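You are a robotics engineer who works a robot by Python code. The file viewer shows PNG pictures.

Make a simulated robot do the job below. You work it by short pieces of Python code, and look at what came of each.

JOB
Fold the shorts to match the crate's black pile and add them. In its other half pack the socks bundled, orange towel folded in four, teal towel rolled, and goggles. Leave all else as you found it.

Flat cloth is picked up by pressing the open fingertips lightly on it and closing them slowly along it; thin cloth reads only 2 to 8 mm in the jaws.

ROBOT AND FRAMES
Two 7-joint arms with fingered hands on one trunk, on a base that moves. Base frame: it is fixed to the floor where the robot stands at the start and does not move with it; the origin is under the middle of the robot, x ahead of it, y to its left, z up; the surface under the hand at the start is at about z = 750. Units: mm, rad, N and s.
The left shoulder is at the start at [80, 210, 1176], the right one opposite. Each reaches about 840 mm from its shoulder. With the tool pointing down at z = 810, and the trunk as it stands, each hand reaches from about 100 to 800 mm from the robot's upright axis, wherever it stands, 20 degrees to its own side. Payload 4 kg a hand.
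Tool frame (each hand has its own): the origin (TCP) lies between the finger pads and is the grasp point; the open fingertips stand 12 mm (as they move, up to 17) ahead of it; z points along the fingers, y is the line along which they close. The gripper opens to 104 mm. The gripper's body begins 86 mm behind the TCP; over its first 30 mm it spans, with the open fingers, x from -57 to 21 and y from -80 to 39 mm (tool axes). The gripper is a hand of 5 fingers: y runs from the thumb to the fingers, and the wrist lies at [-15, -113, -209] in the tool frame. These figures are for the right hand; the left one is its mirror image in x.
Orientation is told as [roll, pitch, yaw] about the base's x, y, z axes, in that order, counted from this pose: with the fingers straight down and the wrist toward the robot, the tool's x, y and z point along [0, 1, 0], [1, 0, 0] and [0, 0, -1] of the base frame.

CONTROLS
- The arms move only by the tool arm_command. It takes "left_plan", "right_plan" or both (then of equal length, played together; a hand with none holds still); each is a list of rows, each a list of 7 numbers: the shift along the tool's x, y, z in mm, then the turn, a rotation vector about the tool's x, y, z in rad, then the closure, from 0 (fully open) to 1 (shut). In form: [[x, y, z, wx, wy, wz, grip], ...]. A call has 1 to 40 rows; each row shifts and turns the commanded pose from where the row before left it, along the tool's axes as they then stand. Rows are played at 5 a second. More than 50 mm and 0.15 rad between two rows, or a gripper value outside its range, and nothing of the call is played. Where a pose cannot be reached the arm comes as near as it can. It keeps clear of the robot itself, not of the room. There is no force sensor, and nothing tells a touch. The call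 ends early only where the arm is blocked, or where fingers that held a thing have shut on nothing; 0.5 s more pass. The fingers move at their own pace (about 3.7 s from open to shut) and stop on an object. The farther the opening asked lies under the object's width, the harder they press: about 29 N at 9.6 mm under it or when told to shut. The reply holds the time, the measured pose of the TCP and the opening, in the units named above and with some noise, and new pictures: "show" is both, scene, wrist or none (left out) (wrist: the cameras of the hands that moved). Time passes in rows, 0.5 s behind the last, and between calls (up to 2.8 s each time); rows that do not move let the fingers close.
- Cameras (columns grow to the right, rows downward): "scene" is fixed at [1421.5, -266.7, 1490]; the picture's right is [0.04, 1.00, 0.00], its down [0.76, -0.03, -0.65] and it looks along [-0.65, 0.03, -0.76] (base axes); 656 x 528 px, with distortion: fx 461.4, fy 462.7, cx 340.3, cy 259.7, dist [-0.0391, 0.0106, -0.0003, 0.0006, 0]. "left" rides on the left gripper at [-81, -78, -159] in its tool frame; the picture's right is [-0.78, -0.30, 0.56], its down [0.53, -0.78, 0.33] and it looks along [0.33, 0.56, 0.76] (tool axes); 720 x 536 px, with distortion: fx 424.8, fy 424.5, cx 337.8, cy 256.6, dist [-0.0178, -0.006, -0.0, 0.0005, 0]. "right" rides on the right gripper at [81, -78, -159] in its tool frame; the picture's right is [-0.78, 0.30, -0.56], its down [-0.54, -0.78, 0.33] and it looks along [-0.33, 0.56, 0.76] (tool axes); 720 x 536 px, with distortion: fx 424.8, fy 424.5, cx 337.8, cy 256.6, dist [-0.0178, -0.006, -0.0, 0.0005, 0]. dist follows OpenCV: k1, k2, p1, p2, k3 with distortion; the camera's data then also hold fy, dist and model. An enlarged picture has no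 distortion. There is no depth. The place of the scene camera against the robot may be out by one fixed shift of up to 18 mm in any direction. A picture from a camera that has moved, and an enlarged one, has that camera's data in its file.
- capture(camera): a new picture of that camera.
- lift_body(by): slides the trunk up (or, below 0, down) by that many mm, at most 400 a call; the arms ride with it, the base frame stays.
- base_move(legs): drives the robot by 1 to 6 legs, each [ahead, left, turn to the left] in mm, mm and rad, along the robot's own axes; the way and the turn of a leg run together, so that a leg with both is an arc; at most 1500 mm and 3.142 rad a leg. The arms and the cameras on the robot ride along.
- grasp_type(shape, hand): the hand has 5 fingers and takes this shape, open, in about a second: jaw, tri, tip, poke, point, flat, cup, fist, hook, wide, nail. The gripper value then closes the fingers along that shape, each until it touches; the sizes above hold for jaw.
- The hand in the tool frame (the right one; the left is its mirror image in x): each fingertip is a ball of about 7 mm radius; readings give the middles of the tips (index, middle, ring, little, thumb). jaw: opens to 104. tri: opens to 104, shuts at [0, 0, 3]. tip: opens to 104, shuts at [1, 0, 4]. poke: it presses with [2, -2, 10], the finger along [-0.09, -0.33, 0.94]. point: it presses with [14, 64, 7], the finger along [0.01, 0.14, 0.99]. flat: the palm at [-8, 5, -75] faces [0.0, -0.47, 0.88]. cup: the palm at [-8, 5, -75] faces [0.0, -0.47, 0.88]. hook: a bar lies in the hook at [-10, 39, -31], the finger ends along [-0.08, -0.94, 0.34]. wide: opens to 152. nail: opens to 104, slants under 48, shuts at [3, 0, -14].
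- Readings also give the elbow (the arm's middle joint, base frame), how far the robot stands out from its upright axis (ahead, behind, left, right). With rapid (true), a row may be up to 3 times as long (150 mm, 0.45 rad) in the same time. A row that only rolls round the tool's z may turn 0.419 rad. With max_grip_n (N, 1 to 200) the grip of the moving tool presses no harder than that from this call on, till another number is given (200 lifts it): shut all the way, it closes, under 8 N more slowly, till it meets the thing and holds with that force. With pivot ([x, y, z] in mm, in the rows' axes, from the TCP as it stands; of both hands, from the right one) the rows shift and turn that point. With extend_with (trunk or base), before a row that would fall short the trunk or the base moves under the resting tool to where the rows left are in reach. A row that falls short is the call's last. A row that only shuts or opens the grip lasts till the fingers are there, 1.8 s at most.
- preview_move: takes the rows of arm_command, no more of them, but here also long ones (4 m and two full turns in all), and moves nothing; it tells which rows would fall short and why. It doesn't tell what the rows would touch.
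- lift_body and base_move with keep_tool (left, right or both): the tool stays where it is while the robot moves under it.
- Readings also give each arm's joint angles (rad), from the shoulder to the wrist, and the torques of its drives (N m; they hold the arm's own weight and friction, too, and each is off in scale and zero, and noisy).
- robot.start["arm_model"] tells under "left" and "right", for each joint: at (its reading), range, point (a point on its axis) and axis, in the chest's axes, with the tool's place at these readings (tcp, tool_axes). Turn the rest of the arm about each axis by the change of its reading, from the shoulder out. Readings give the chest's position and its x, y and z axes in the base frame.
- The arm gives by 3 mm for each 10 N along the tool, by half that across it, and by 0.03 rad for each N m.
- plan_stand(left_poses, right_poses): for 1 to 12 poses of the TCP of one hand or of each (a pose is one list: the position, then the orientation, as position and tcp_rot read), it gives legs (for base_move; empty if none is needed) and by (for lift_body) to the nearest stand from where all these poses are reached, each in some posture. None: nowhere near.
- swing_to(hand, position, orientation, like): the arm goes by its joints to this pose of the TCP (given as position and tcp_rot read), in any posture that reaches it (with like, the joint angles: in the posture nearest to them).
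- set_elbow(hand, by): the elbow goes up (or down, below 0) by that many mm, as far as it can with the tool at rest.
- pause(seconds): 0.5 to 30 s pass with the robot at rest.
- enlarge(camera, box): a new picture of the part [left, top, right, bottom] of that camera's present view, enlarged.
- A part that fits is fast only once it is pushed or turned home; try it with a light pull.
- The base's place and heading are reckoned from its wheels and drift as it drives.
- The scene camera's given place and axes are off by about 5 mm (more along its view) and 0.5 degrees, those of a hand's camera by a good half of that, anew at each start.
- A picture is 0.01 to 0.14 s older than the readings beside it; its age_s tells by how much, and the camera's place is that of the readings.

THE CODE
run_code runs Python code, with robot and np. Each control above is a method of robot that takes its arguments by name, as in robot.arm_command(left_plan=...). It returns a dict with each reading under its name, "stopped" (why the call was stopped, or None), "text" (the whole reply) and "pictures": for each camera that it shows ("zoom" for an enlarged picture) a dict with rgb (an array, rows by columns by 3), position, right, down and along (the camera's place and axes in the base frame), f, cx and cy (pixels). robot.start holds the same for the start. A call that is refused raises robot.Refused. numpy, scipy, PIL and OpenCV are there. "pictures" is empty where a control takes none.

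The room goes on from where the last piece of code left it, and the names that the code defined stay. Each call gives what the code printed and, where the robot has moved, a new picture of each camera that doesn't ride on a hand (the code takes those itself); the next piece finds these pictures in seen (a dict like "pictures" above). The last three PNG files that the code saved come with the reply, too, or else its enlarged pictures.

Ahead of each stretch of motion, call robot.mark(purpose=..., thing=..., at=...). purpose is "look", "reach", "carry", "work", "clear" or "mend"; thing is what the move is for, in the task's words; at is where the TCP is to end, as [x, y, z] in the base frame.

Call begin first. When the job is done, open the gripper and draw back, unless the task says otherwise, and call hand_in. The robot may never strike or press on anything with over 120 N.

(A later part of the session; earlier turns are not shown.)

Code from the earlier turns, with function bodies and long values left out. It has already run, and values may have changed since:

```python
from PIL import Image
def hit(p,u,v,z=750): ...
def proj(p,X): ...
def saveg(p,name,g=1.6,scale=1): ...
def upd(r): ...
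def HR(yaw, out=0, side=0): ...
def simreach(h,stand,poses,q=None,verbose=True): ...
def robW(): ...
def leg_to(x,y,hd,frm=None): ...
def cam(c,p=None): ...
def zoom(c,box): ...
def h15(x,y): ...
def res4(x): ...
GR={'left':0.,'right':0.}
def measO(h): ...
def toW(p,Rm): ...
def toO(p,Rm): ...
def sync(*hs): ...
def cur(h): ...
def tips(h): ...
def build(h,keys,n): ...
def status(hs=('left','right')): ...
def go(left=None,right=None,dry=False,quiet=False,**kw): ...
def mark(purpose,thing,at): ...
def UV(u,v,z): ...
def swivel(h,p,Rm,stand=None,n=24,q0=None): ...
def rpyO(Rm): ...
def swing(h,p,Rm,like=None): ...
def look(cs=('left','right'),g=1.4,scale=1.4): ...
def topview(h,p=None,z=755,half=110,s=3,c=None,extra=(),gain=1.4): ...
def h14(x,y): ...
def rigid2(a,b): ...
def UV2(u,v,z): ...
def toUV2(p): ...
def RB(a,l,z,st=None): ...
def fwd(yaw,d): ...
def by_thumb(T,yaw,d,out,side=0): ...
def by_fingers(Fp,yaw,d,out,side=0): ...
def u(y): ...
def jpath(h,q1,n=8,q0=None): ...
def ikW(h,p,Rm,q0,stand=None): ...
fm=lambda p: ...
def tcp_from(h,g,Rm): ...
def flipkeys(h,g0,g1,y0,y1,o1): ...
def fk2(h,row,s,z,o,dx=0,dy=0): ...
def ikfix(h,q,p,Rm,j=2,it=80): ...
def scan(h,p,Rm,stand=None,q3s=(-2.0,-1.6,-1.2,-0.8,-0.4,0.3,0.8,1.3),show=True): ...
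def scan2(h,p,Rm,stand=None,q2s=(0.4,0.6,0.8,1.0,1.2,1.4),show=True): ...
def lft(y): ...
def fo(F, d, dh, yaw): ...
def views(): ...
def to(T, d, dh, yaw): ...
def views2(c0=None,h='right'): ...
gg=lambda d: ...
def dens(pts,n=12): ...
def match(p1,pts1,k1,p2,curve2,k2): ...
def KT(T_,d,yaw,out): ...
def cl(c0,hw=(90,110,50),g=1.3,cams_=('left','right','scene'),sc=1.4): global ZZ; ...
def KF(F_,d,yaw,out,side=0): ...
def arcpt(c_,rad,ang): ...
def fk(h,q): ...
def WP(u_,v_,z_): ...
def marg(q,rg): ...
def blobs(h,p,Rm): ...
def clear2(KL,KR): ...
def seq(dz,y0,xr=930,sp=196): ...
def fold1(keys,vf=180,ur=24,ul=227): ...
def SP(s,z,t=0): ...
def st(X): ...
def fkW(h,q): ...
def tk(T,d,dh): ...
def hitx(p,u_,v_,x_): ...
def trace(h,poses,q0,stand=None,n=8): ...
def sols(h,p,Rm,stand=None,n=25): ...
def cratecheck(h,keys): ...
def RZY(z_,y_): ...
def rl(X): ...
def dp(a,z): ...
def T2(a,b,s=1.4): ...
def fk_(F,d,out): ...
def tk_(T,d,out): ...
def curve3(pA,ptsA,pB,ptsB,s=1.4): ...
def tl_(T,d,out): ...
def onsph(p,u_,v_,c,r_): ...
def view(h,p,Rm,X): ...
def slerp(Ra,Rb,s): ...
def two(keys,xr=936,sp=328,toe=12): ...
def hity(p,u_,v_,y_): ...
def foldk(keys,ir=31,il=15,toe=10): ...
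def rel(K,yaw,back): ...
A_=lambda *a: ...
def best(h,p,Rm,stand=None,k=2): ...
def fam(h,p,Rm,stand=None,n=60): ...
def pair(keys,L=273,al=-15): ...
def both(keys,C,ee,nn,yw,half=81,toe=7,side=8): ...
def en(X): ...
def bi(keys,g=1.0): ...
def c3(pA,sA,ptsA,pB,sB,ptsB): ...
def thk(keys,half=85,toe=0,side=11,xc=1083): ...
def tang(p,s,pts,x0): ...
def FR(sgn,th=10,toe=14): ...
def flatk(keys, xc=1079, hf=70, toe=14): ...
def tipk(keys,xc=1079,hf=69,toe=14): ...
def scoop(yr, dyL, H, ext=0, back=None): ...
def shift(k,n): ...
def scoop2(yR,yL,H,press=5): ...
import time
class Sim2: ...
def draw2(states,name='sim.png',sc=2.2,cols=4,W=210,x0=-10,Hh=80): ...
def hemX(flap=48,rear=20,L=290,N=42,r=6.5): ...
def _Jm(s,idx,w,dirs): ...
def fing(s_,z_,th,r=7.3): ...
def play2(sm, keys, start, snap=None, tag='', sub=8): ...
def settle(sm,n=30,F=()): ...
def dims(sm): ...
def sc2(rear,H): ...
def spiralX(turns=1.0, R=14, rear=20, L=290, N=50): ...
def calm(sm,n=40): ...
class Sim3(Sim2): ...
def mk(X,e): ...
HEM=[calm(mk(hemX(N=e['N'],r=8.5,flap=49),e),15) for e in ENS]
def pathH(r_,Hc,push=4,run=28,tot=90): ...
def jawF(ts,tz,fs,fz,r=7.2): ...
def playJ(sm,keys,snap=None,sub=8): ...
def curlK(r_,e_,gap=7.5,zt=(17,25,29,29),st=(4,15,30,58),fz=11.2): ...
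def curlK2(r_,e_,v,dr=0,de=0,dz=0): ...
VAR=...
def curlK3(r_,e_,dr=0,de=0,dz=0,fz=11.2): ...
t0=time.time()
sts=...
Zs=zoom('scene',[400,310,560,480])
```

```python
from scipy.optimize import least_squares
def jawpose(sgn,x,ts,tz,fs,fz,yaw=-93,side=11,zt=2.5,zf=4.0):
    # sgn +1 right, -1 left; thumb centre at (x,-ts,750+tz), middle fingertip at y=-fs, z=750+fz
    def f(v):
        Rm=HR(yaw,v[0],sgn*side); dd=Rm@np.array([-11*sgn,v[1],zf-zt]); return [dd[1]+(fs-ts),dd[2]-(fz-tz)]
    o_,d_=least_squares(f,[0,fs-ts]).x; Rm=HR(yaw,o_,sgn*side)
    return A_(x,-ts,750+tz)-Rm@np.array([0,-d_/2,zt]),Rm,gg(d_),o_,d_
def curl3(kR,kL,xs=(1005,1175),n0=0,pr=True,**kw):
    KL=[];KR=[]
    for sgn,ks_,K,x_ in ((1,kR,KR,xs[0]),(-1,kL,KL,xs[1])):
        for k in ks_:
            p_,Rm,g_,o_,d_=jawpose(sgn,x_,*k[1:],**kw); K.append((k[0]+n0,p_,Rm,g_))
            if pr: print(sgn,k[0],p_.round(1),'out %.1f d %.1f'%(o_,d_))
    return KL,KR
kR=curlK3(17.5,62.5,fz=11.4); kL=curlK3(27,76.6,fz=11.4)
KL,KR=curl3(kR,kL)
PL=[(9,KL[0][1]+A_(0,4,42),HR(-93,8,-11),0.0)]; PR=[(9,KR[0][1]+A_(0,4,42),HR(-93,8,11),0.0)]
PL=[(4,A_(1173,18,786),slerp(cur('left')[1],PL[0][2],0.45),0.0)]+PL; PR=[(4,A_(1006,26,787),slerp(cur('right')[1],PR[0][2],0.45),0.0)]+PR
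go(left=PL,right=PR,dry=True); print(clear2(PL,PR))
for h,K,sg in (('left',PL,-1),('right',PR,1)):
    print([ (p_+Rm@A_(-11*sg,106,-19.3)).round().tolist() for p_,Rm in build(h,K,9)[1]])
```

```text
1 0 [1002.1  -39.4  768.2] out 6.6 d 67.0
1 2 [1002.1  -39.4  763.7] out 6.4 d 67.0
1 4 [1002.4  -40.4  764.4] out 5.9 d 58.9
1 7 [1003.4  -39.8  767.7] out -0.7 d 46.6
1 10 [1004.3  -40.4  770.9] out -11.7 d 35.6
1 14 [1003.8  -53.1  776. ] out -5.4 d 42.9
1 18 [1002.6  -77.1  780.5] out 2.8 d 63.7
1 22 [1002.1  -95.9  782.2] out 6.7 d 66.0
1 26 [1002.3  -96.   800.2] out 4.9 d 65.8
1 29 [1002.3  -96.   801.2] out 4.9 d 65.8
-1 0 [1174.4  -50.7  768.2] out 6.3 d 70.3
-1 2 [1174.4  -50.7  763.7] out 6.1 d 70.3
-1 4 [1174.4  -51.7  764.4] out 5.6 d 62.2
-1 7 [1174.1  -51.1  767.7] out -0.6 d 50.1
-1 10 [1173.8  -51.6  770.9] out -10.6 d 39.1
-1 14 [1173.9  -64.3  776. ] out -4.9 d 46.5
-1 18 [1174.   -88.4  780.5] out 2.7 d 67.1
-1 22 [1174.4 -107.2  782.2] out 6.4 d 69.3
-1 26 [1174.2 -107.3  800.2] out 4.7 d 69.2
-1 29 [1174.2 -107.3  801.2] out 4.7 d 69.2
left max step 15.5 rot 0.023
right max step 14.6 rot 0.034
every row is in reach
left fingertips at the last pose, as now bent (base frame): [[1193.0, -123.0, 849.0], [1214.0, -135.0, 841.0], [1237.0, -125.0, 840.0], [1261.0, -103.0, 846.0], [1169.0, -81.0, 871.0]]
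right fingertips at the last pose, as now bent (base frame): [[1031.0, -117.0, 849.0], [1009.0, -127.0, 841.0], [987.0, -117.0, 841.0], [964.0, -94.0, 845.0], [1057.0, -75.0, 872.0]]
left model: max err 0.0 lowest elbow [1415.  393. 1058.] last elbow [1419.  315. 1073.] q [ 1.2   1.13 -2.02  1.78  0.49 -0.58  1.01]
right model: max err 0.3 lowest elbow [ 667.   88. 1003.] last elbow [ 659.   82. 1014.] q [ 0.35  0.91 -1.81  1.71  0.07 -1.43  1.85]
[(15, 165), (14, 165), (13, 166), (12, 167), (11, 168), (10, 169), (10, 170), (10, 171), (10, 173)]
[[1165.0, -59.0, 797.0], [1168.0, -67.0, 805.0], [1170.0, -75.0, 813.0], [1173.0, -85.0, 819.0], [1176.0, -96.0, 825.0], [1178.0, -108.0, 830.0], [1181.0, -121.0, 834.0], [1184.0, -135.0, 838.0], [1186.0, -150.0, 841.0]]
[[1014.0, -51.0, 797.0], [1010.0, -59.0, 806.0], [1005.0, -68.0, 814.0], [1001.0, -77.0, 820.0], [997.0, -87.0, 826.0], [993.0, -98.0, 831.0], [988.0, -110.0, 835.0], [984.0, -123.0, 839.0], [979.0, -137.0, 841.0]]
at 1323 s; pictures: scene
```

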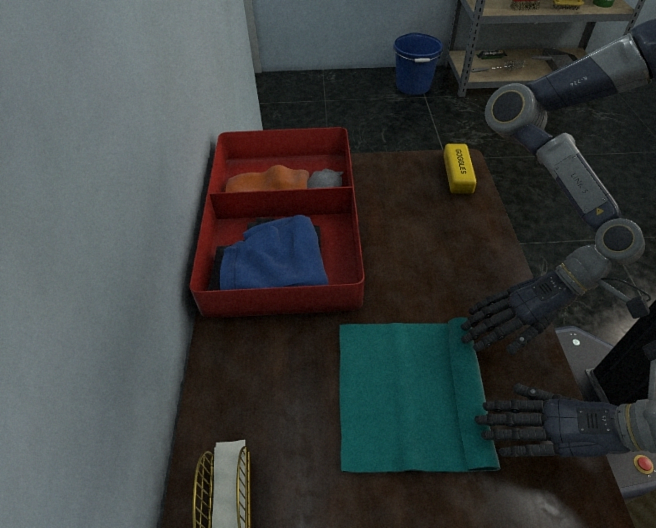

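```python
mark('reach','teal towel',KR[1][1])
go(left=PL,right=PR,quiet=True)
for h in ('left','right'):
    upd(robot.grasp_type(shape='jaw',hand=h)); GR[h]=0.0
status()
kR=curlK3(17.5,62.5,fz=11.6); kL=curlK3(27,76.6,fz=11.6)
KL,KR=curl3(kR[:2],kL[:2],n0=9,pr=False)
go(left=KL,right=KR,dry=True); print(clear2(KL,KR))
```

```text
left at [1173.8  -45.7  810.1] off [-0.6  1.  -0.1] rot off [ 0.1 -0.3 -0.2] open 93.6 elbow [1419.  316. 1076.] q [ 1.21  1.14 -2.02  1.79  0.48 -0.58  1.02] tq [0.36, 7.78, 4.79, 3.76, -0.51, 0.79, -0.01]
   tips [[-5.9, 58.4, 2.7], [11.3, 58.6, 3.0], [28.1, 60.1, -0.3], [43.6, 57.0, -19.8], [0.0, -58.8, 1.7]] low z [809.5 806.  806.3 822.  793.5]
right at [1002.4  -33.8  810.8] off [0.3 1.6 0.6] rot off [ 0.2 -0.2  0.3] open 98.0 elbow [ 657.   83. 1010.] q [ 0.35  0.9  -1.8   1.72  0.06 -1.44  1.83] tq [0.47, 8.46, 5.22, 5.06, -0.72, 0.02, -0.01]
   tips [[5.6, 58.8, 2.5], [-11.1, 60.3, 4.4], [-28.5, 61.4, -1.3], [-45.4, 60.1, -22.5], [8.7, -53.2, 3.8]] low z [810.3 805.4 807.7 824.8 794.7]
t 1326.9 chest z 1192.2
left max step 6.5 rot 0.003
right max step 6.5 rot 0.003
every row is in reach
left fingertips at the last pose, as now bent (base frame): [[1194.0, -93.0, 768.0], [1210.0, -95.0, 765.0], [1228.0, -96.0, 765.0], [1246.0, -91.0, 780.0], [1200.0, 23.0, 756.0]]
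right fingertips at the last pose, as now bent (base frame): [[1032.0, -88.0, 769.0], [1016.0, -88.0, 765.0], [998.0, -88.0, 765.0], [978.0, -83.0, 781.0], [1034.0, 29.0, 757.0]]
left model: max err 0.2 lowest elbow [1408.  305. 1055.] last elbow [1408.  305. 1055.] q [ 1.16  1.06 -2.06  1.64  0.46 -0.5   1.01]
right model: max err 0.2 lowest elbow [661.  93. 999.] last elbow [661.  93. 999.] q [ 0.35  0.85 -1.86  1.59  0.03 -1.31  1.87]
[(10, 173), (10, 173), (10, 173), (10, 173), (10, 173), (10, 173), (10, 173), (11, 173), (11, 173), (11, 173), (11, 173)]
at 1327 s; pictures: scene
```

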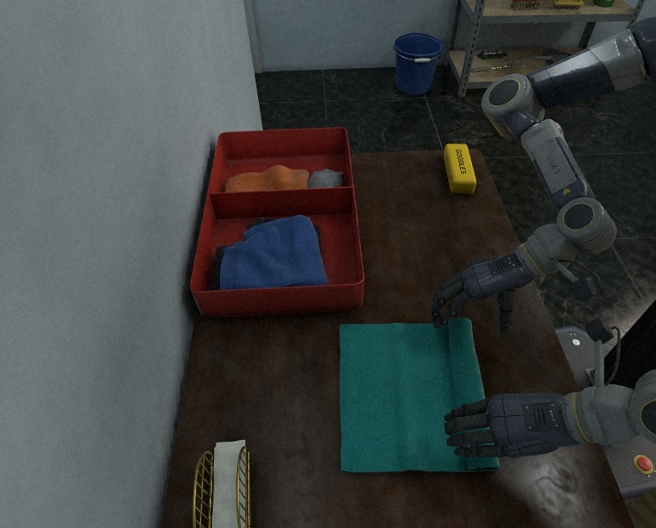

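```python
KL,KR=curl3(kR[:1],kL[:1],n0=10,pr=False)
KL=[(10,KL[0][1]+A_(0,0,3),KL[0][2],KL[0][3])]; KR=[(10,KR[0][1]+A_(0,0,3),KR[0][2],KR[0][3])]
go(left=KL,right=KR)
for h in ('left','right'): print(h,tips(h).round(1))
Zs=zoom('scene',[400,300,560,490]); saveg(Zs,'z.png',1.4,1.5)
L=cam('left'); Rr=cam('right')
im=np.hstack([np.asarray(L['rgb']),np.asarray(Rr['rgb'])]); Image.fromarray((255*(im/255.)**(1/1.4)).astype(np.uint8)).save('lr.png')
```

```text
left at [1173.8  -49.7  770.9] off [-0.6  1.  -0.3] rot off [ 0.1 -0.1  0.1] open 58.4 elbow [1409.  308. 1058.] q [ 1.17  1.07 -2.05  1.67  0.46 -0.52  1.  ] tq [0.82, 7.31, 4.47, 3.78, -0.58, 0.84, -0.05]
   tips [[-5.8, 37.7, 4.0], [10.4, 34.2, 3.8], [27.9, 36.5, 0.1], [42.0, 37.2, -12.6], [0.5, -36.1, 2.9]] low z [765.1 761.8 762.4 772.2 757.2]
right at [1003.4  -37.9  770.9] off [ 1.3  1.5 -0.3] rot off [ 0. -0.  0.] open 48.6 elbow [ 659.   92. 1000.] q [ 0.35  0.85 -1.84  1.61  0.03 -1.34  1.86] tq [0.29, 8.05, 5.43, 5.32, -0.67, -0.02, 0.01]
   tips [[5.7, 33.9, 3.5], [-11.6, 33.1, 4.3], [-28.1, 34.8, 0.7], [-43.3, 36.0, -11.6], [0.0, -26.1, 3.3]] low z [765.4 761.2 761.8 771.  757.7]
t 1331.6 chest z 1193.0
left [[1166.2  -87.3  772.1]
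 [1182.2  -84.6  768.8]
 [1200.   -87.4  769.4]
 [1216.3  -87.6  779.2]
 [1174.8  -14.2  764.2]]
right [[1007.1  -72.2  772.4]
 [ 990.3  -70.6  768.2]
 [ 973.4  -71.   768.8]
 [ 956.1  -69.9  778. ]
 [1005.9  -12.4  764.7]]
at 1332 s; pictures: scene, z.png, lr.png
```

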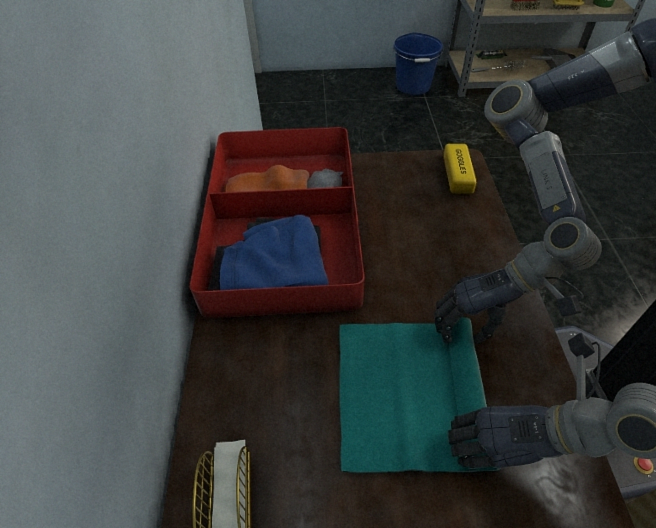

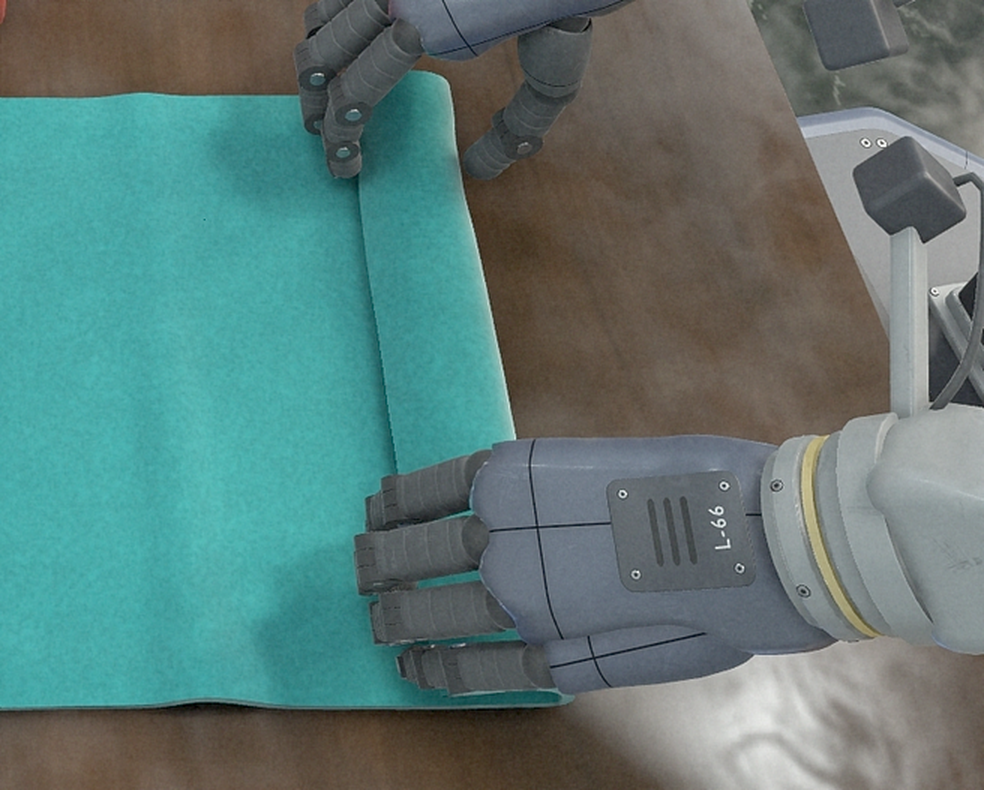

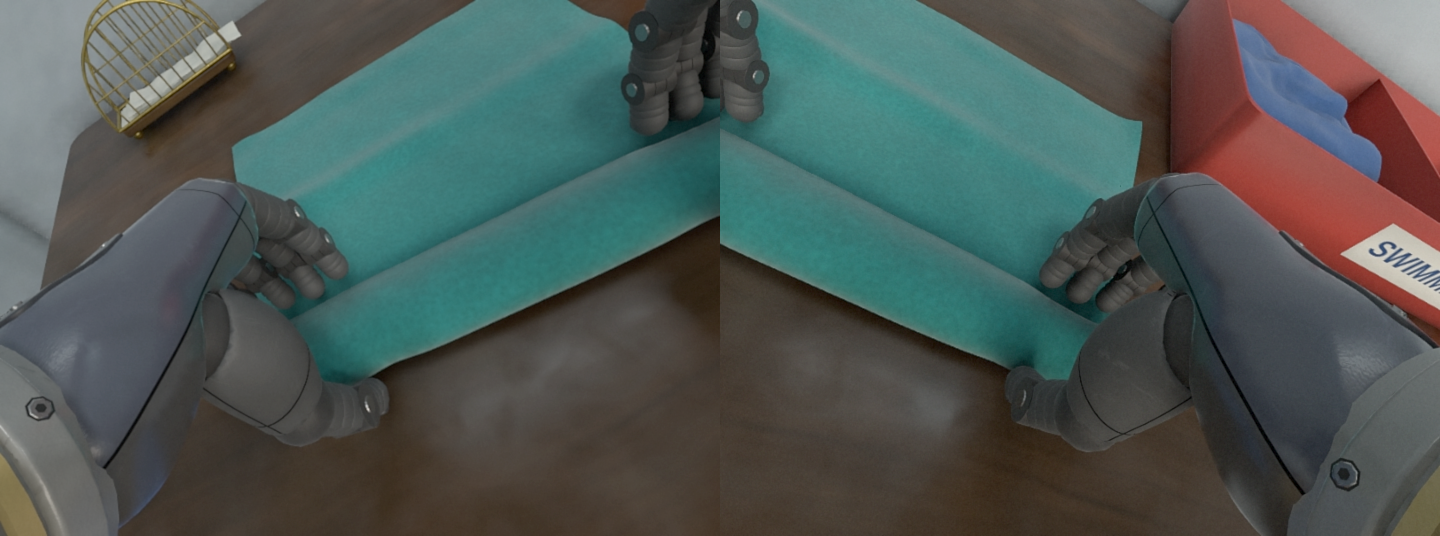

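```python
r=robot.capture(camera='right'); print([k for k in r.keys()][:30])
if 'right_fingertips' in r: upd(r); status()
Zr=zoom('right',[250,200,450,420]); saveg(Zr,'zr.png',1.5,1.2)
Zl=zoom('left',[230,200,430,420]); saveg(Zl,'zl.png',1.5,1.2)
```

```text
['stopped', 'text', 'taken', 'pictures']
at 1332 s; pictures: zr.png, zl.png
```

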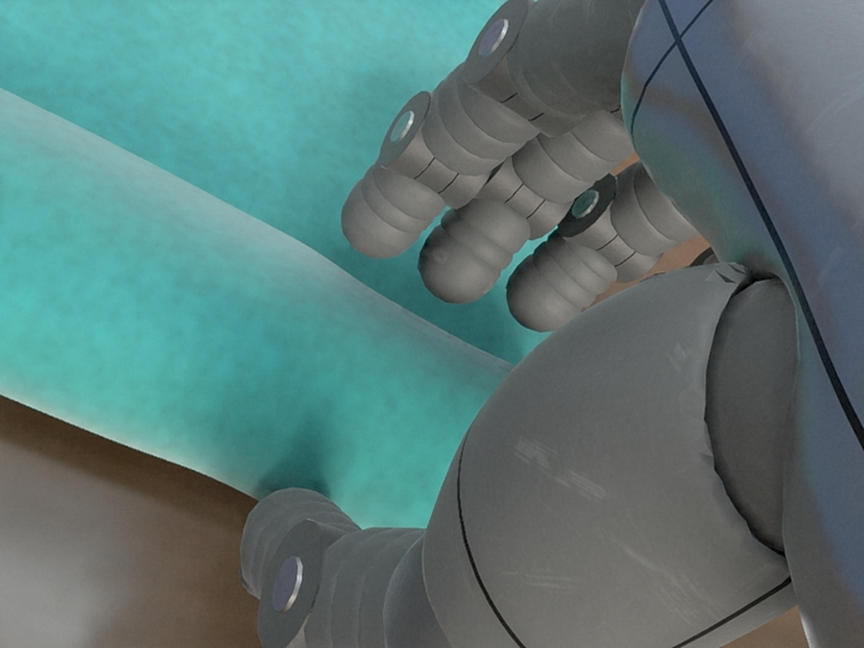

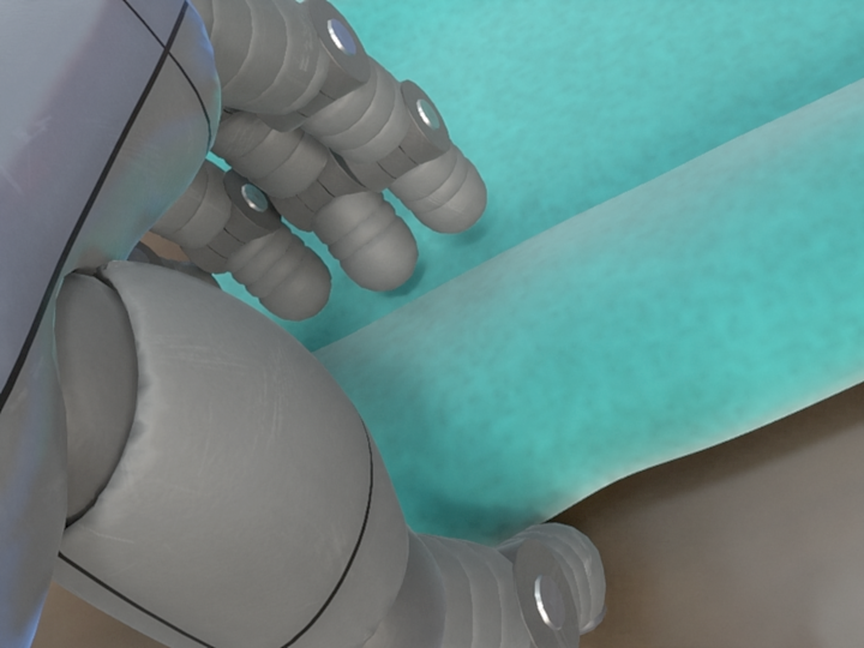

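```python
kR=curlK3(17.5+1.2,62.5+1.2,fz=12.0,dz=0.5); kL=curlK3(27+0.5,76.6+1.0,fz=11.8,dz=0.6)
kR2=[(3,)+kR[1][1:]]+[(k[0]+2,)+k[1:] for k in kR[2:5]]; kL2=[(3,)+kL[1][1:]]+[(k[0]+2,)+k[1:] for k in kL[2:5]]
kR2[0]=(3,kR2[0][1]-2.5,kR2[0][2],kR2[0][3]+1.5,kR2[0][4])
KL,KR=curl3(kR2,kL2)
print(clear2(KL,KR))
mark('work','teal towel',KR[-1][1])
go(left=KL,right=KR,max_grip_n=14)
for h in ('left','right'): print(h,tips(h).round(1))
Zs=zoom('scene',[400,300,560,490]); saveg(Zs,'z.png',1.4,1.5)
def lr(g=1.4):
    global L,Rr
    L=cam('left'); Rr=cam('right')
    im=np.hstack([np.asarray(L['rgb']),np.asarray(Rr['rgb'])]); Image.fromarray((255*(im/255.)**(1/g)).astype(np.uint8)).save('lr.png')
lr()
```

```text
1 3 [1002.   -40.1  764.3] out 6.1 d 71.0
1 6 [1002.4  -41.6  765. ] out 6.0 d 58.9
1 9 [1003.3  -41.   768.2] out -0.5 d 46.6
1 12 [1004.3  -41.6  771.4] out -11.5 d 35.5
-1 3 [1174.3  -51.5  764.2] out 5.9 d 70.8
-1 6 [1174.4  -52.5  764.9] out 5.4 d 62.7
-1 9 [1174.1  -51.8  768.2] out -0.8 d 50.7
-1 12 [1173.7  -52.4  771.4] out -10.7 d 39.7
[(11, 173), (11, 173), (11, 173), (11, 173), (11, 173), (11, 172), (12, 172), (12, 172), (13, 171), (14, 171), (15, 170), (16, 170)]
left at [1173.5  -51.5  771.2] off [-0.2  0.9 -0.2] rot off [-0.   0.1 -0.3] open 20.1 elbow [1403.  214. 1149.] q [ 0.86  1.39 -2.13  1.52  1.19 -0.53  0.78] tq [0.57, 9.83, 4.88, 1.62, -0.33, 0.7, -0.03]
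   tips [[-4.8, 16.3, 2.9], [11.4, 16.9, 2.7], [26.7, 13.3, 0.0], [42.7, 14.1, -11.8], [-1.1, -11.7, 2.3]] low z [759.4 756.3 756.6 764.8 764.3]
right at [1005.4  -39.7  771.7] off [1.1 1.9 0.3] rot off [ 0.2 -0.3  0.3] open 18.0 elbow [ 652.   78. 1020.] q [ 0.36  0.95 -1.7   1.53  0.51 -1.21  1.57] tq [0.73, 10.09, 6.44, 5.01, -0.4, 0.27, -0.03]
   tips [[6.2, 13.0, 2.8], [-11.0, 18.1, 3.3], [-25.9, 13.0, 0.8], [-42.4, 15.1, -12.2], [0.4, -8.3, 0.8]] low z [760.6 755.8 756.2 765.1 765.7]
t 1334.8 chest z 1192.7
left [[1166.8  -66.6  766.4]
 [1182.6  -68.2  763.3]
 [1198.4  -66.   763.6]
 [1216.1  -70.   771.8]
 [1173.1  -39.6  771.3]]
right [[1011.9  -52.2  767.6]
 [ 995.2  -56.3  762.8]
 [ 980.1  -51.1  763.2]
 [ 961.3  -54.9  772.1]
 [1006.   -31.5  772.7]]
at 1335 s; pictures: scene, z.png, lr.png
```

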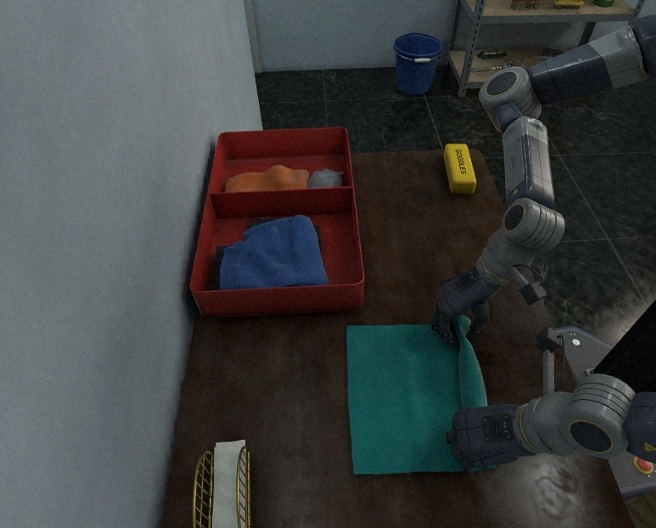

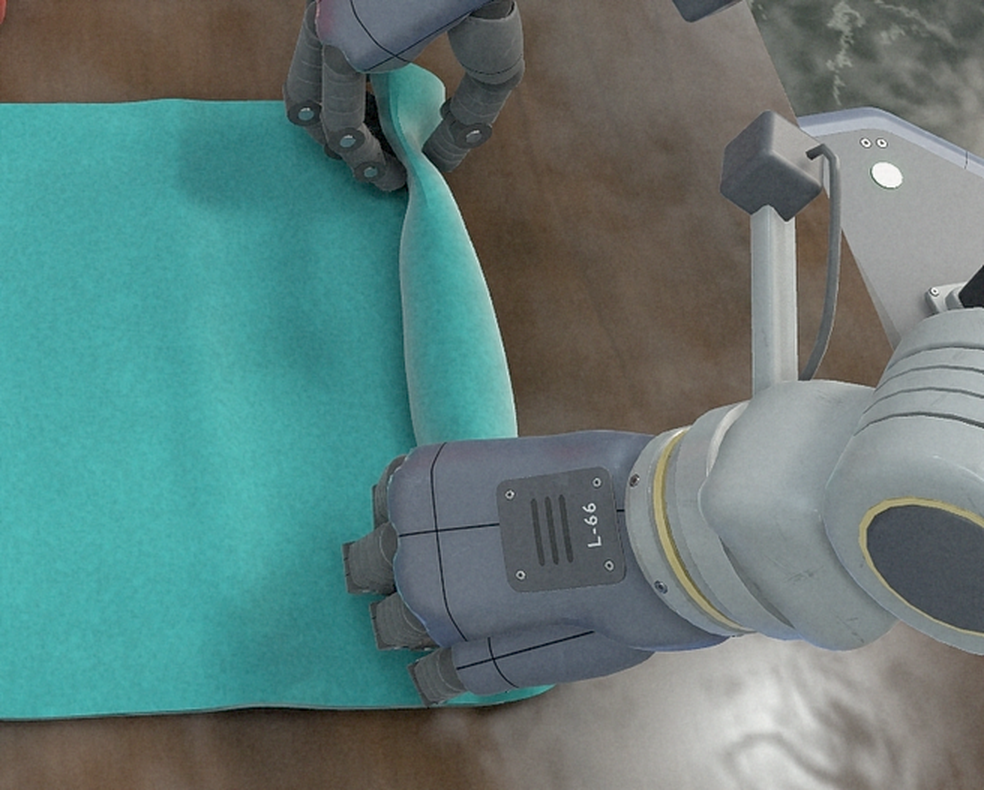

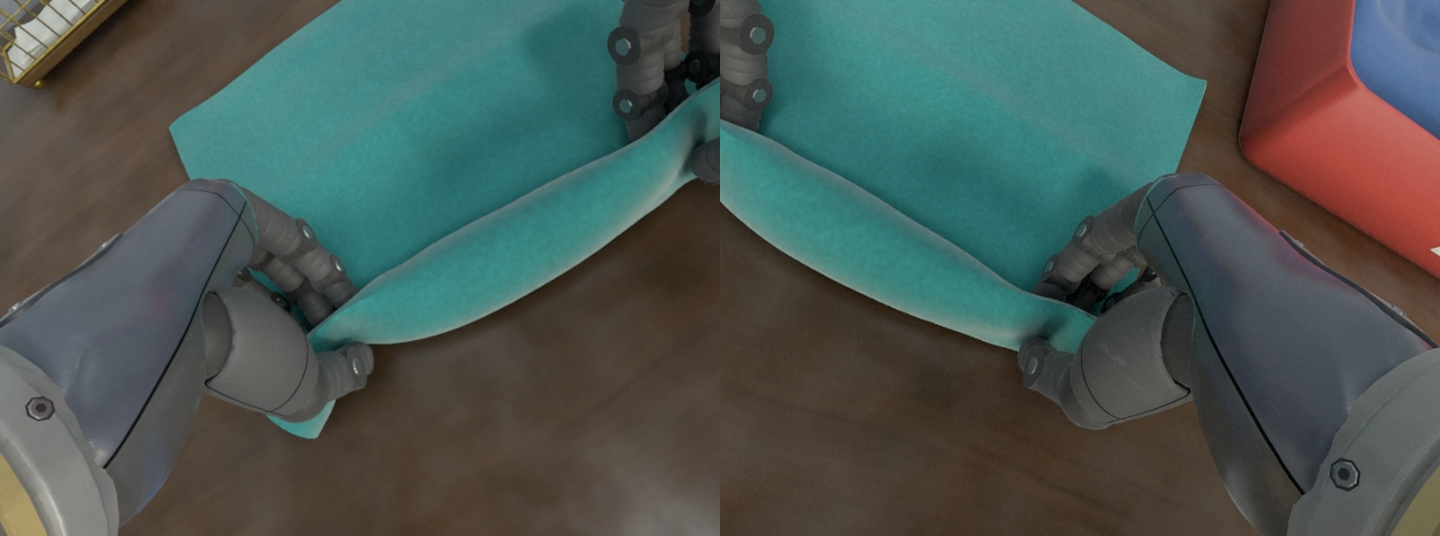

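```python
Z1=zoom('scene',[430,300,500,356]); saveg(Z1,'z1.png',1.6,1.3)
Z2=zoom('scene',[440,440,510,490]); saveg(Z2,'z2.png',1.6,1.3)
Z3=zoom('left',[240,260,440,460]); Z4=zoom('left',[560,40,720,200]); Z5=zoom('right',[0,40,160,200])
ims=[np.asarray(z_['rgb']) for z_ in (Z3,Z4,Z5)]; Image.fromarray((255*(np.hstack(ims)/255.)**(1/1.5)).astype(np.uint8)).resize((1620,402)).save('z3.png')
```

```text
at 1335 s; pictures: z1.png, z2.png, z3.png
```

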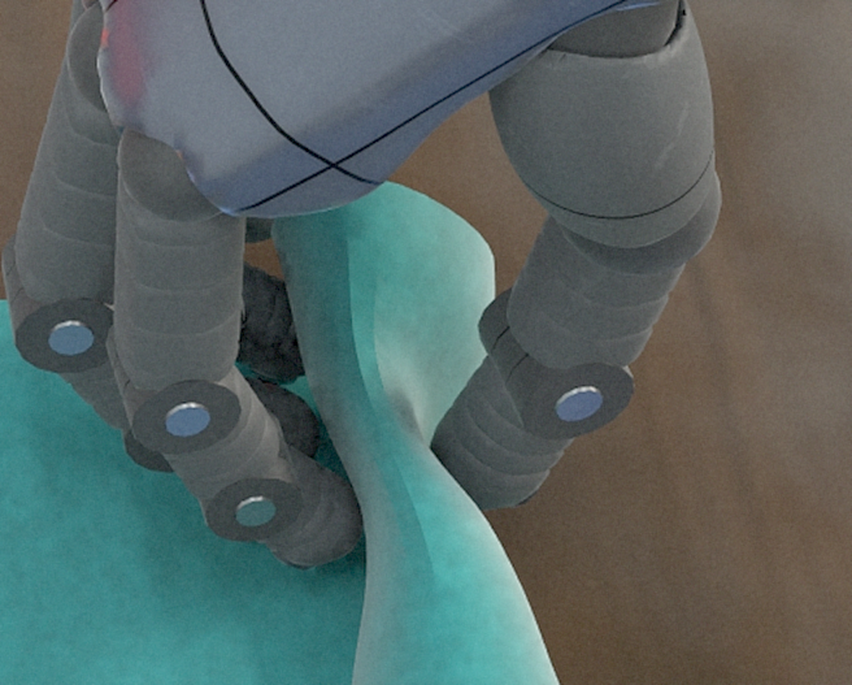

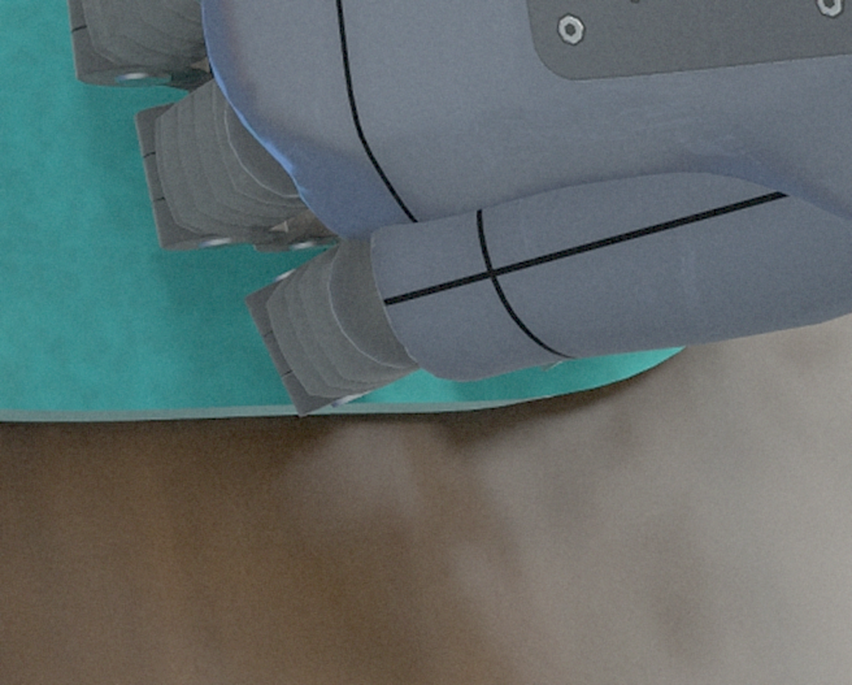

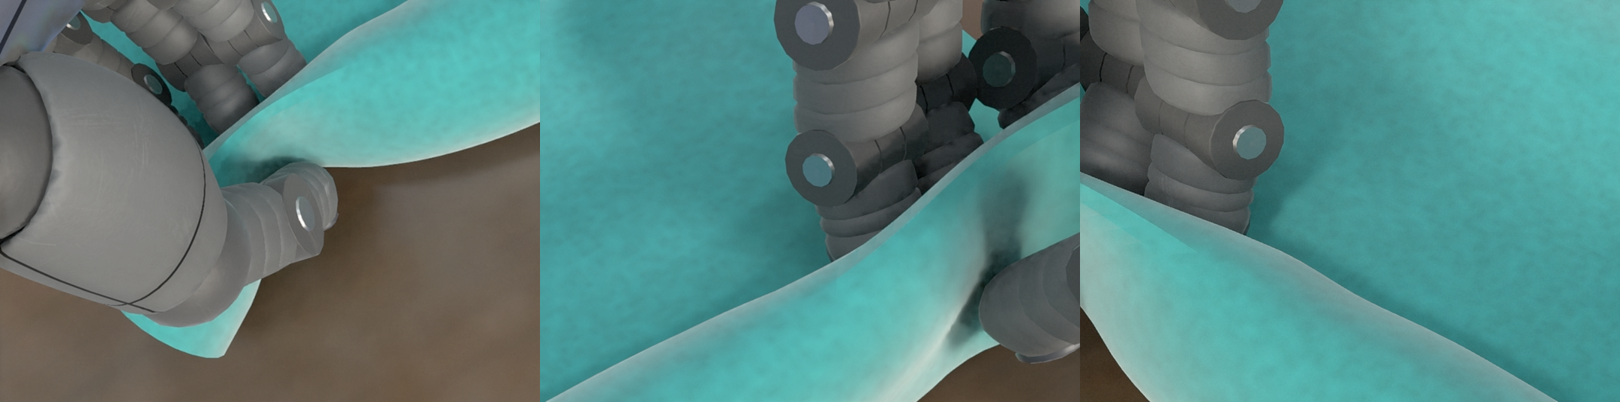

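```python
t0=time.time(); ARCH=[]
for sq in (0,1):
    for h_ in HEM:
        sm=h_.copy(); r_=dims(sm)[0]; e_=sm.x[0,0]; k=curlK3(r_,e_,fz=10.8)[:5]
        if sq: k.append((12,r_+12,22,e_-12,11.5))
        else: k.append((12,r_+5,22,e_-9,11.5))
        playJ(sm,k,sub=6); ARCH.append((sm,r_+12,e_-12,k[-1]))
def followK(s0,f0,k0,v):
    return [(0,)+tuple(k0[1:])]+[(n_,s0+a,b,f0+c_,d_) for n_,a,b,c_,d_ in v]
FV={'a':[(3,2,24,15,15),(7,14,26.5,44,24),(12,34,26,68,30),(16,34,45,68,47),(19,34,46,68,48)],
    'b':[(3,3,26,13,14),(7,13,29,42,24),(12,34,28,68,30),(16,34,45,68,47),(19,34,46,68,48)],
    'c':[(3,4,26,10,13),(6,11,28,26,17),(9,21,27,48,24),(13,38,25,68,29),(17,38,45,68,47),(19,38,46,68,48)]}
sts=[]
for nm,v in FV.items():
    res=[]
    for j,(h_,s0,f0,k0) in enumerate(ARCH):
        sm=h_.copy(); o_=playJ(sm,followK(s0,f0,k0,v),sub=6,snap=(1,3,6,9,13,19)); d_=dims(sm); res.append('%.0fx%.0f/%.2f@%.0f'%(d_[1],d_[2],d_[3],d_[0]-s0))
        if nm=='c' and j>=6: sts+=o_
    print(nm,res,round(time.time()-t0))
draw2(sts,cols=6,sc=1.7,W=150,Hh=62)
```

```text
a ['35x26/1.02@8', '48x25/1.00@20', '58x26/1.00@19', '45x27/1.00@13', '47x22/1.00@18', '72x18/0.50@8', '38x26/1.03@16', '47x25/1.00@20', '72x18/0.50@6', '45x27/1.00@14', '44x23/1.00@18', '72x18/0.50@8'] 14
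b ['37x26/1.02@13', '47x25/1.00@18', '69x17/0.50@6', '45x27/1.00@14', '47x23/1.00@15', '70x18/0.50@6', '38x26/1.02@15', '48x25/1.00@18', '70x17/0.50@6', '45x27/1.00@14', '43x23/1.00@16', '68x18/0.50@5'] 22
c ['39x26/1.02@17', '54x24/1.00@22', '77x18/0.50@13', '48x27/1.00@16', '49x22/1.00@18', '77x18/0.50@14', '39x26/1.01@18', '54x24/1.00@22', '77x17/0.50@14', '49x26/1.00@16', '51x22/1.00@18', '78x18/0.50@14'] 32
at 1335 s; pictures: sim.png
```

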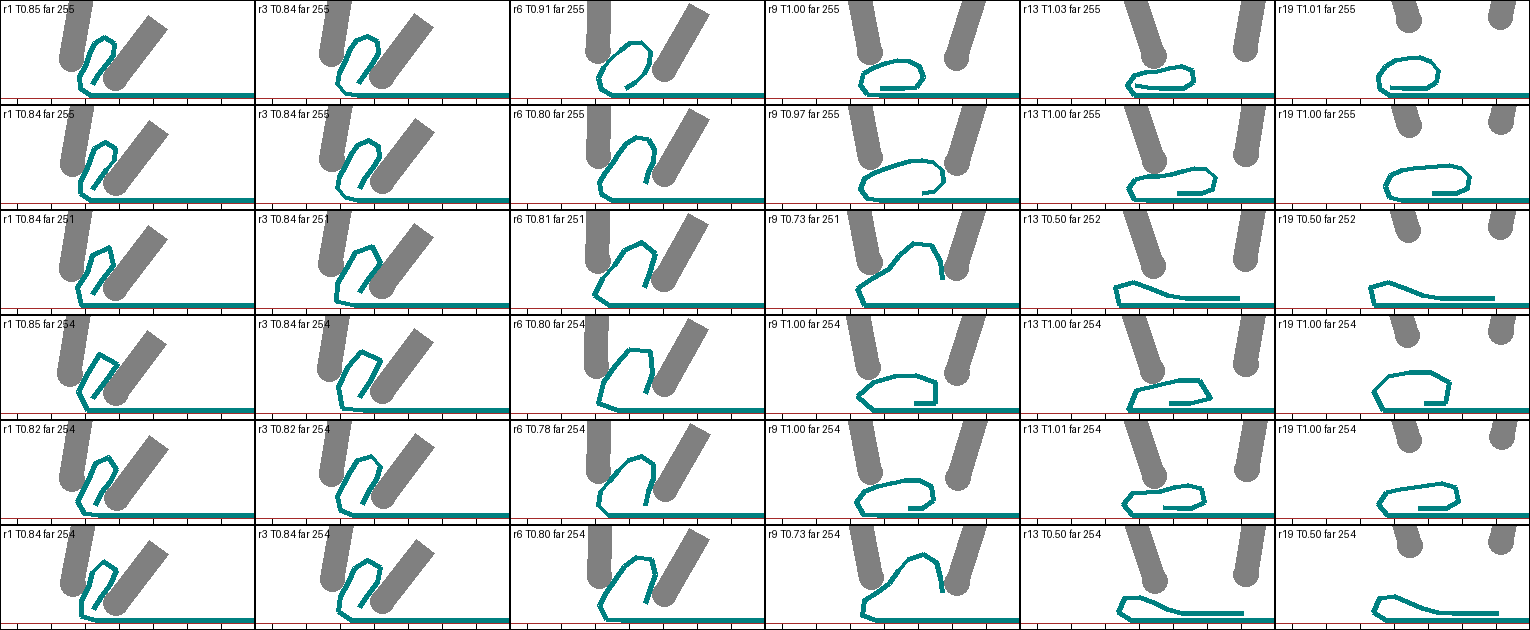

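```python
t0=time.time()
FV={'d':[(3,-1,21,12,11.6),(7,4,22,36,11.8),(10,16,24,52,20),(14,34,25,68,30),(18,34,45,68,47),(20,34,46,68,48)],
    'e':[(3,9,27,4,11.6),(6,19,25,13,11.6),(9,25,23,32,12),(12,30,23,54,20),(15,36,24,70,28),(18,36,45,70,47),(20,36,46,70,48)],
    'f':[(3,6,24,7,11.6),(6,14,22,24,11.6),(9,22,21,46,13),(12,30,22,62,22),(15,36,24,70,28),(18,36,45,70,47),(20,36,46,70,48)]}
sts=[]
for nm,v in FV.items():
    res=[]
    for j,(h_,s0,f0,k0) in enumerate(ARCH):
        sm=h_.copy(); o_=playJ(sm,followK(s0,f0,k0,v),sub=6,snap=(1,3,6,9,13,20)); d_=dims(sm); res.append('%.0fx%.0f/%.2f@%.0f'%(d_[1],d_[2],d_[3],d_[0]-s0))
        if j in(8,11): sts+=o_
    print(nm,res,round(time.time()-t0))
draw2(sts,cols=6,sc=1.7,W=150,Hh=62)
```

```text
d ['37x27/1.02@13', '40x26/1.01@19', '48x27/1.00@19', '40x27/1.00@17', '42x23/1.03@17', '48x27/1.00@21', '36x27/1.01@12', '40x26/1.02@19', '49x27/1.00@19', '43x28/1.00@15', '41x23/1.03@17', '47x27/1.00@21'] 8
e ['55x25/1.00@20', '65x18/0.50@4', '71x17/0.50@6', '65x18/0.50@4', '59x24/0.94@15', '72x17/0.50@7', '54x25/1.00@19', '65x18/0.50@4', '69x17/0.50@5', '72x16/0.50@10', '59x25/0.93@15', '72x17/0.50@8'] 18
f ['42x26/1.01@21', '55x24/1.00@21', '76x18/0.50@10', '51x25/1.00@20', '53x22/1.00@17', '80x17/0.50@15', '43x26/1.00@21', '56x24/1.00@21', '76x18/0.50@10', '52x25/1.00@21', '53x22/1.00@17', '80x17/0.50@16'] 28
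at 1335 s; pictures: sim.png
```

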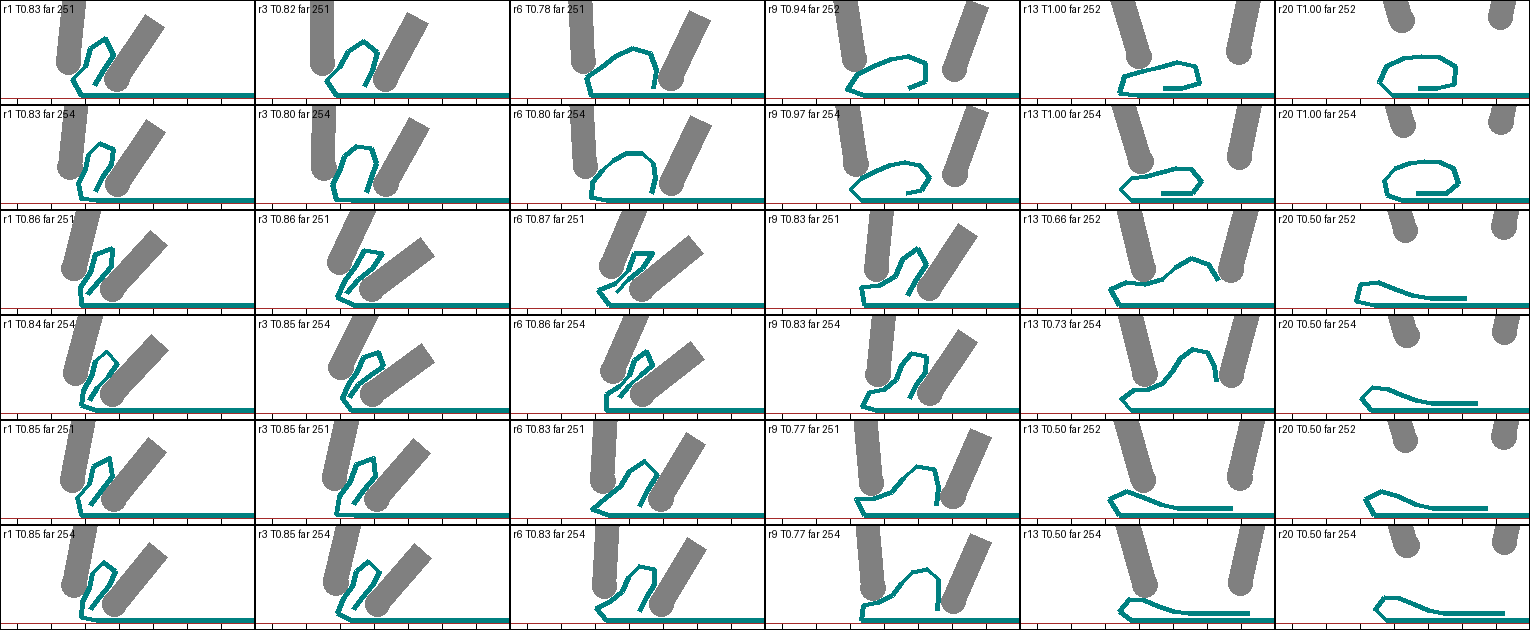

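```python
t0=time.time()
FV={'g':[(3,-4,19,8,12.5),(6,-2,21,24,13),(9,6,25,44,17),(12,18,27,58,24),(16,36,26,74,30),(19,36,45,74,47),(21,36,46,74,48)],
    'h':[(3,-6,20,6,13),(6,-1,23,22,15),(9,7,26,42,20),(12,19,27,58,25),(16,36,26,74,30),(19,36,45,74,47),(21,36,46,74,48)],
    'i':[(3,-3,19,8,13.5),(7,1,20,34,14),(10,12,24,52,20),(13,24,26,64,26),(16,36,26,74,30),(19,36,45,74,47),(21,36,46,74,48)]}
sts=[]
for nm,v in FV.items():
    res=[]
    for j,(h_,s0,f0,k0) in enumerate(ARCH):
        sm=h_.copy(); o_=playJ(sm,followK(s0,f0,k0,v),sub=6,snap=(3,6,9,12,16,21)); d_=dims(sm); res.append('%.0fx%.0f/%.2f@%.0f'%(d_[1],d_[2],d_[3],d_[0]-s0))
        if j in(8,11): sts+=o_
    print(nm,res,round(time.time()-t0))
draw2(sts,cols=6,sc=1.7,W=150,Hh=62)
```

```text
g ['35x26/1.02@8', '40x26/1.02@19', '47x27/1.00@20', '37x26/1.00@18', '39x22/1.03@16', '44x27/1.00@22', '36x26/1.02@9', '39x26/1.02@19', '47x27/1.00@20', '38x27/1.00@18', '40x23/1.03@16', '44x27/1.00@22'] 8
h ['35x26/1.02@8', '40x26/1.02@19', '46x27/1.00@20', '37x26/1.00@18', '39x22/1.05@16', '45x27/1.00@22', '35x26/1.02@8', '39x26/1.03@18', '46x27/1.00@19', '37x26/1.00@18', '40x22/1.03@16', '45x27/1.00@22'] 17
i ['36x26/1.02@9', '42x26/1.01@20', '49x27/1.00@20', '43x28/1.00@15', '42x23/1.03@18', '48x27/1.00@22', '36x26/1.01@9', '42x26/1.01@20', '49x27/1.00@19', '43x27/1.00@17', '42x23/1.03@18', '48x27/1.00@22'] 26
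at 1335 s; pictures: sim.png
```

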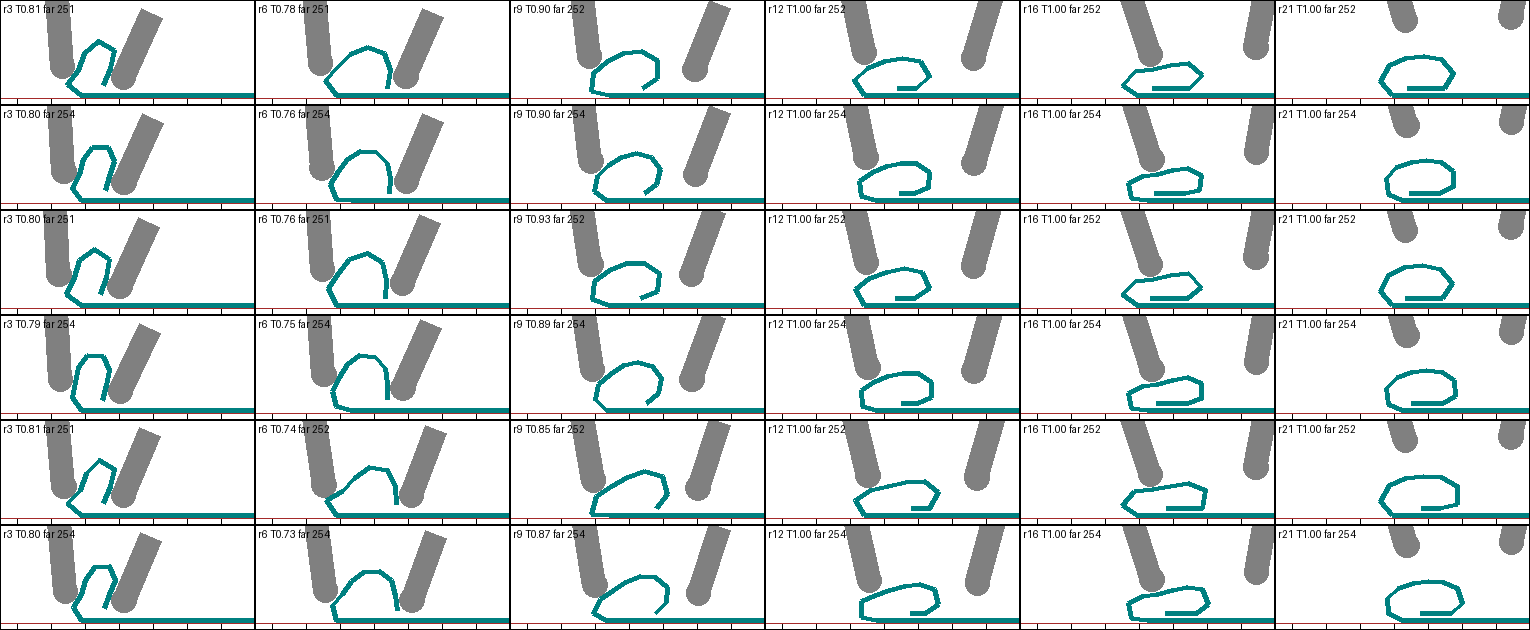

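```python
v=[(3,-7,20,8,13.3),(6,-1,23,23,15),(9,7,26,43,20),(12,19,27.5,59,25),(16,35,27,74,30)]
kR=[(n_,32.5+a,b,56+c_,d_) for n_,a,b,c_,d_ in v]; kL=[(n_,40.5+a,b,68.5+c_,d_) for n_,a,b,c_,d_ in v]
KL,KR=curl3(kR,kL)
print(clear2(KL,KR))
mark('work','teal towel',KR[-1][1])
go(left=KL,right=KR,max_grip_n=200)
for h in ('left','right'): print(h,tips(h).round(1))
Zs=zoom('scene',[380,300,540,490]); saveg(Zs,'z.png',1.4,1.5); lr()
```

```text
1 3 [1003.8  -45.3  770.9] out -4.7 d 39.3
1 6 [1003.7  -55.8  773.2] out -5.4 d 48.4
1 9 [1003.2  -69.6  777.2] out -2.4 d 60.2
1 12 [1002.7  -83.4  780.5] out 1.0 d 64.1
1 16 [1002.3  -98.7  782.7] out 6.1 d 63.4
-1 3 [1174.   -55.   770.9] out -4.3 d 42.8
-1 6 [1173.7  -65.5  773.2] out -5.0 d 51.9
-1 9 [1173.6  -79.4  777.2] out -2.2 d 63.7
-1 12 [1173.8  -93.2  780.5] out 0.9 d 67.5
-1 16 [1174.4 -108.4  782.7] out 5.8 d 66.7
[(16, 170), (15, 170), (14, 171), (14, 170), (14, 170), (14, 170), (14, 170), (14, 170), (13, 171), (13, 171), (13, 171), (13, 171), (12, 172), (12, 172), (11, 172), (11, 172)]
left at [1174.5 -107.6  782.6] off [ 0.1  0.8 -0.1] rot off [ 0.   0.1 -0.2] open 53.5 elbow [1403.  245. 1091.] q [ 0.95  1.2  -2.    1.5   0.66 -0.46  1.  ] tq [0.69, 9.41, 5.26, 2.88, -0.48, 0.68, -0.02]
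   tips [[-5.5, 33.2, 4.7], [11.2, 34.0, 4.1], [27.1, 33.9, 1.0], [42.6, 35.6, -12.3], [-0.1, -34.6, 2.7]] low z [775.3 772.8 772.7 782.9 769.6]
right at [1003.7  -96.8  783.1] off [1.4 1.9 0.4] rot off [ 0.2 -0.2  0.3] open 49.3 elbow [ 661.   76. 1018.] q [ 0.33  0.94 -1.74  1.49  0.16 -1.21  1.75] tq [0.18, 10.22, 5.74, 4.36, -0.69, 0.05, 0.03]
   tips [[6.3, 32.1, 3.6], [-11.4, 31.8, 4.4], [-27.8, 31.9, 1.0], [-43.0, 34.9, -10.9], [0.4, -33.2, 3.2]] low z [777.  772.8 772.9 781.8 769.7]
t 1338.9 chest z 1192.4
left [[1167.  -140.7  782.3]
 [1183.4 -142.4  779.8]
 [1199.6 -142.9  779.7]
 [1217.3 -144.3  789.9]
 [1175.2  -73.4  776.6]]
right [[1008.3 -129.4  784. ]
 [ 991.2 -128.3  779.8]
 [ 974.4 -127.3  779.9]
 [ 957.1 -128.2  788.8]
 [1006.9  -64.2  776.7]]
at 1339 s; pictures: scene, z.png, lr.png
```

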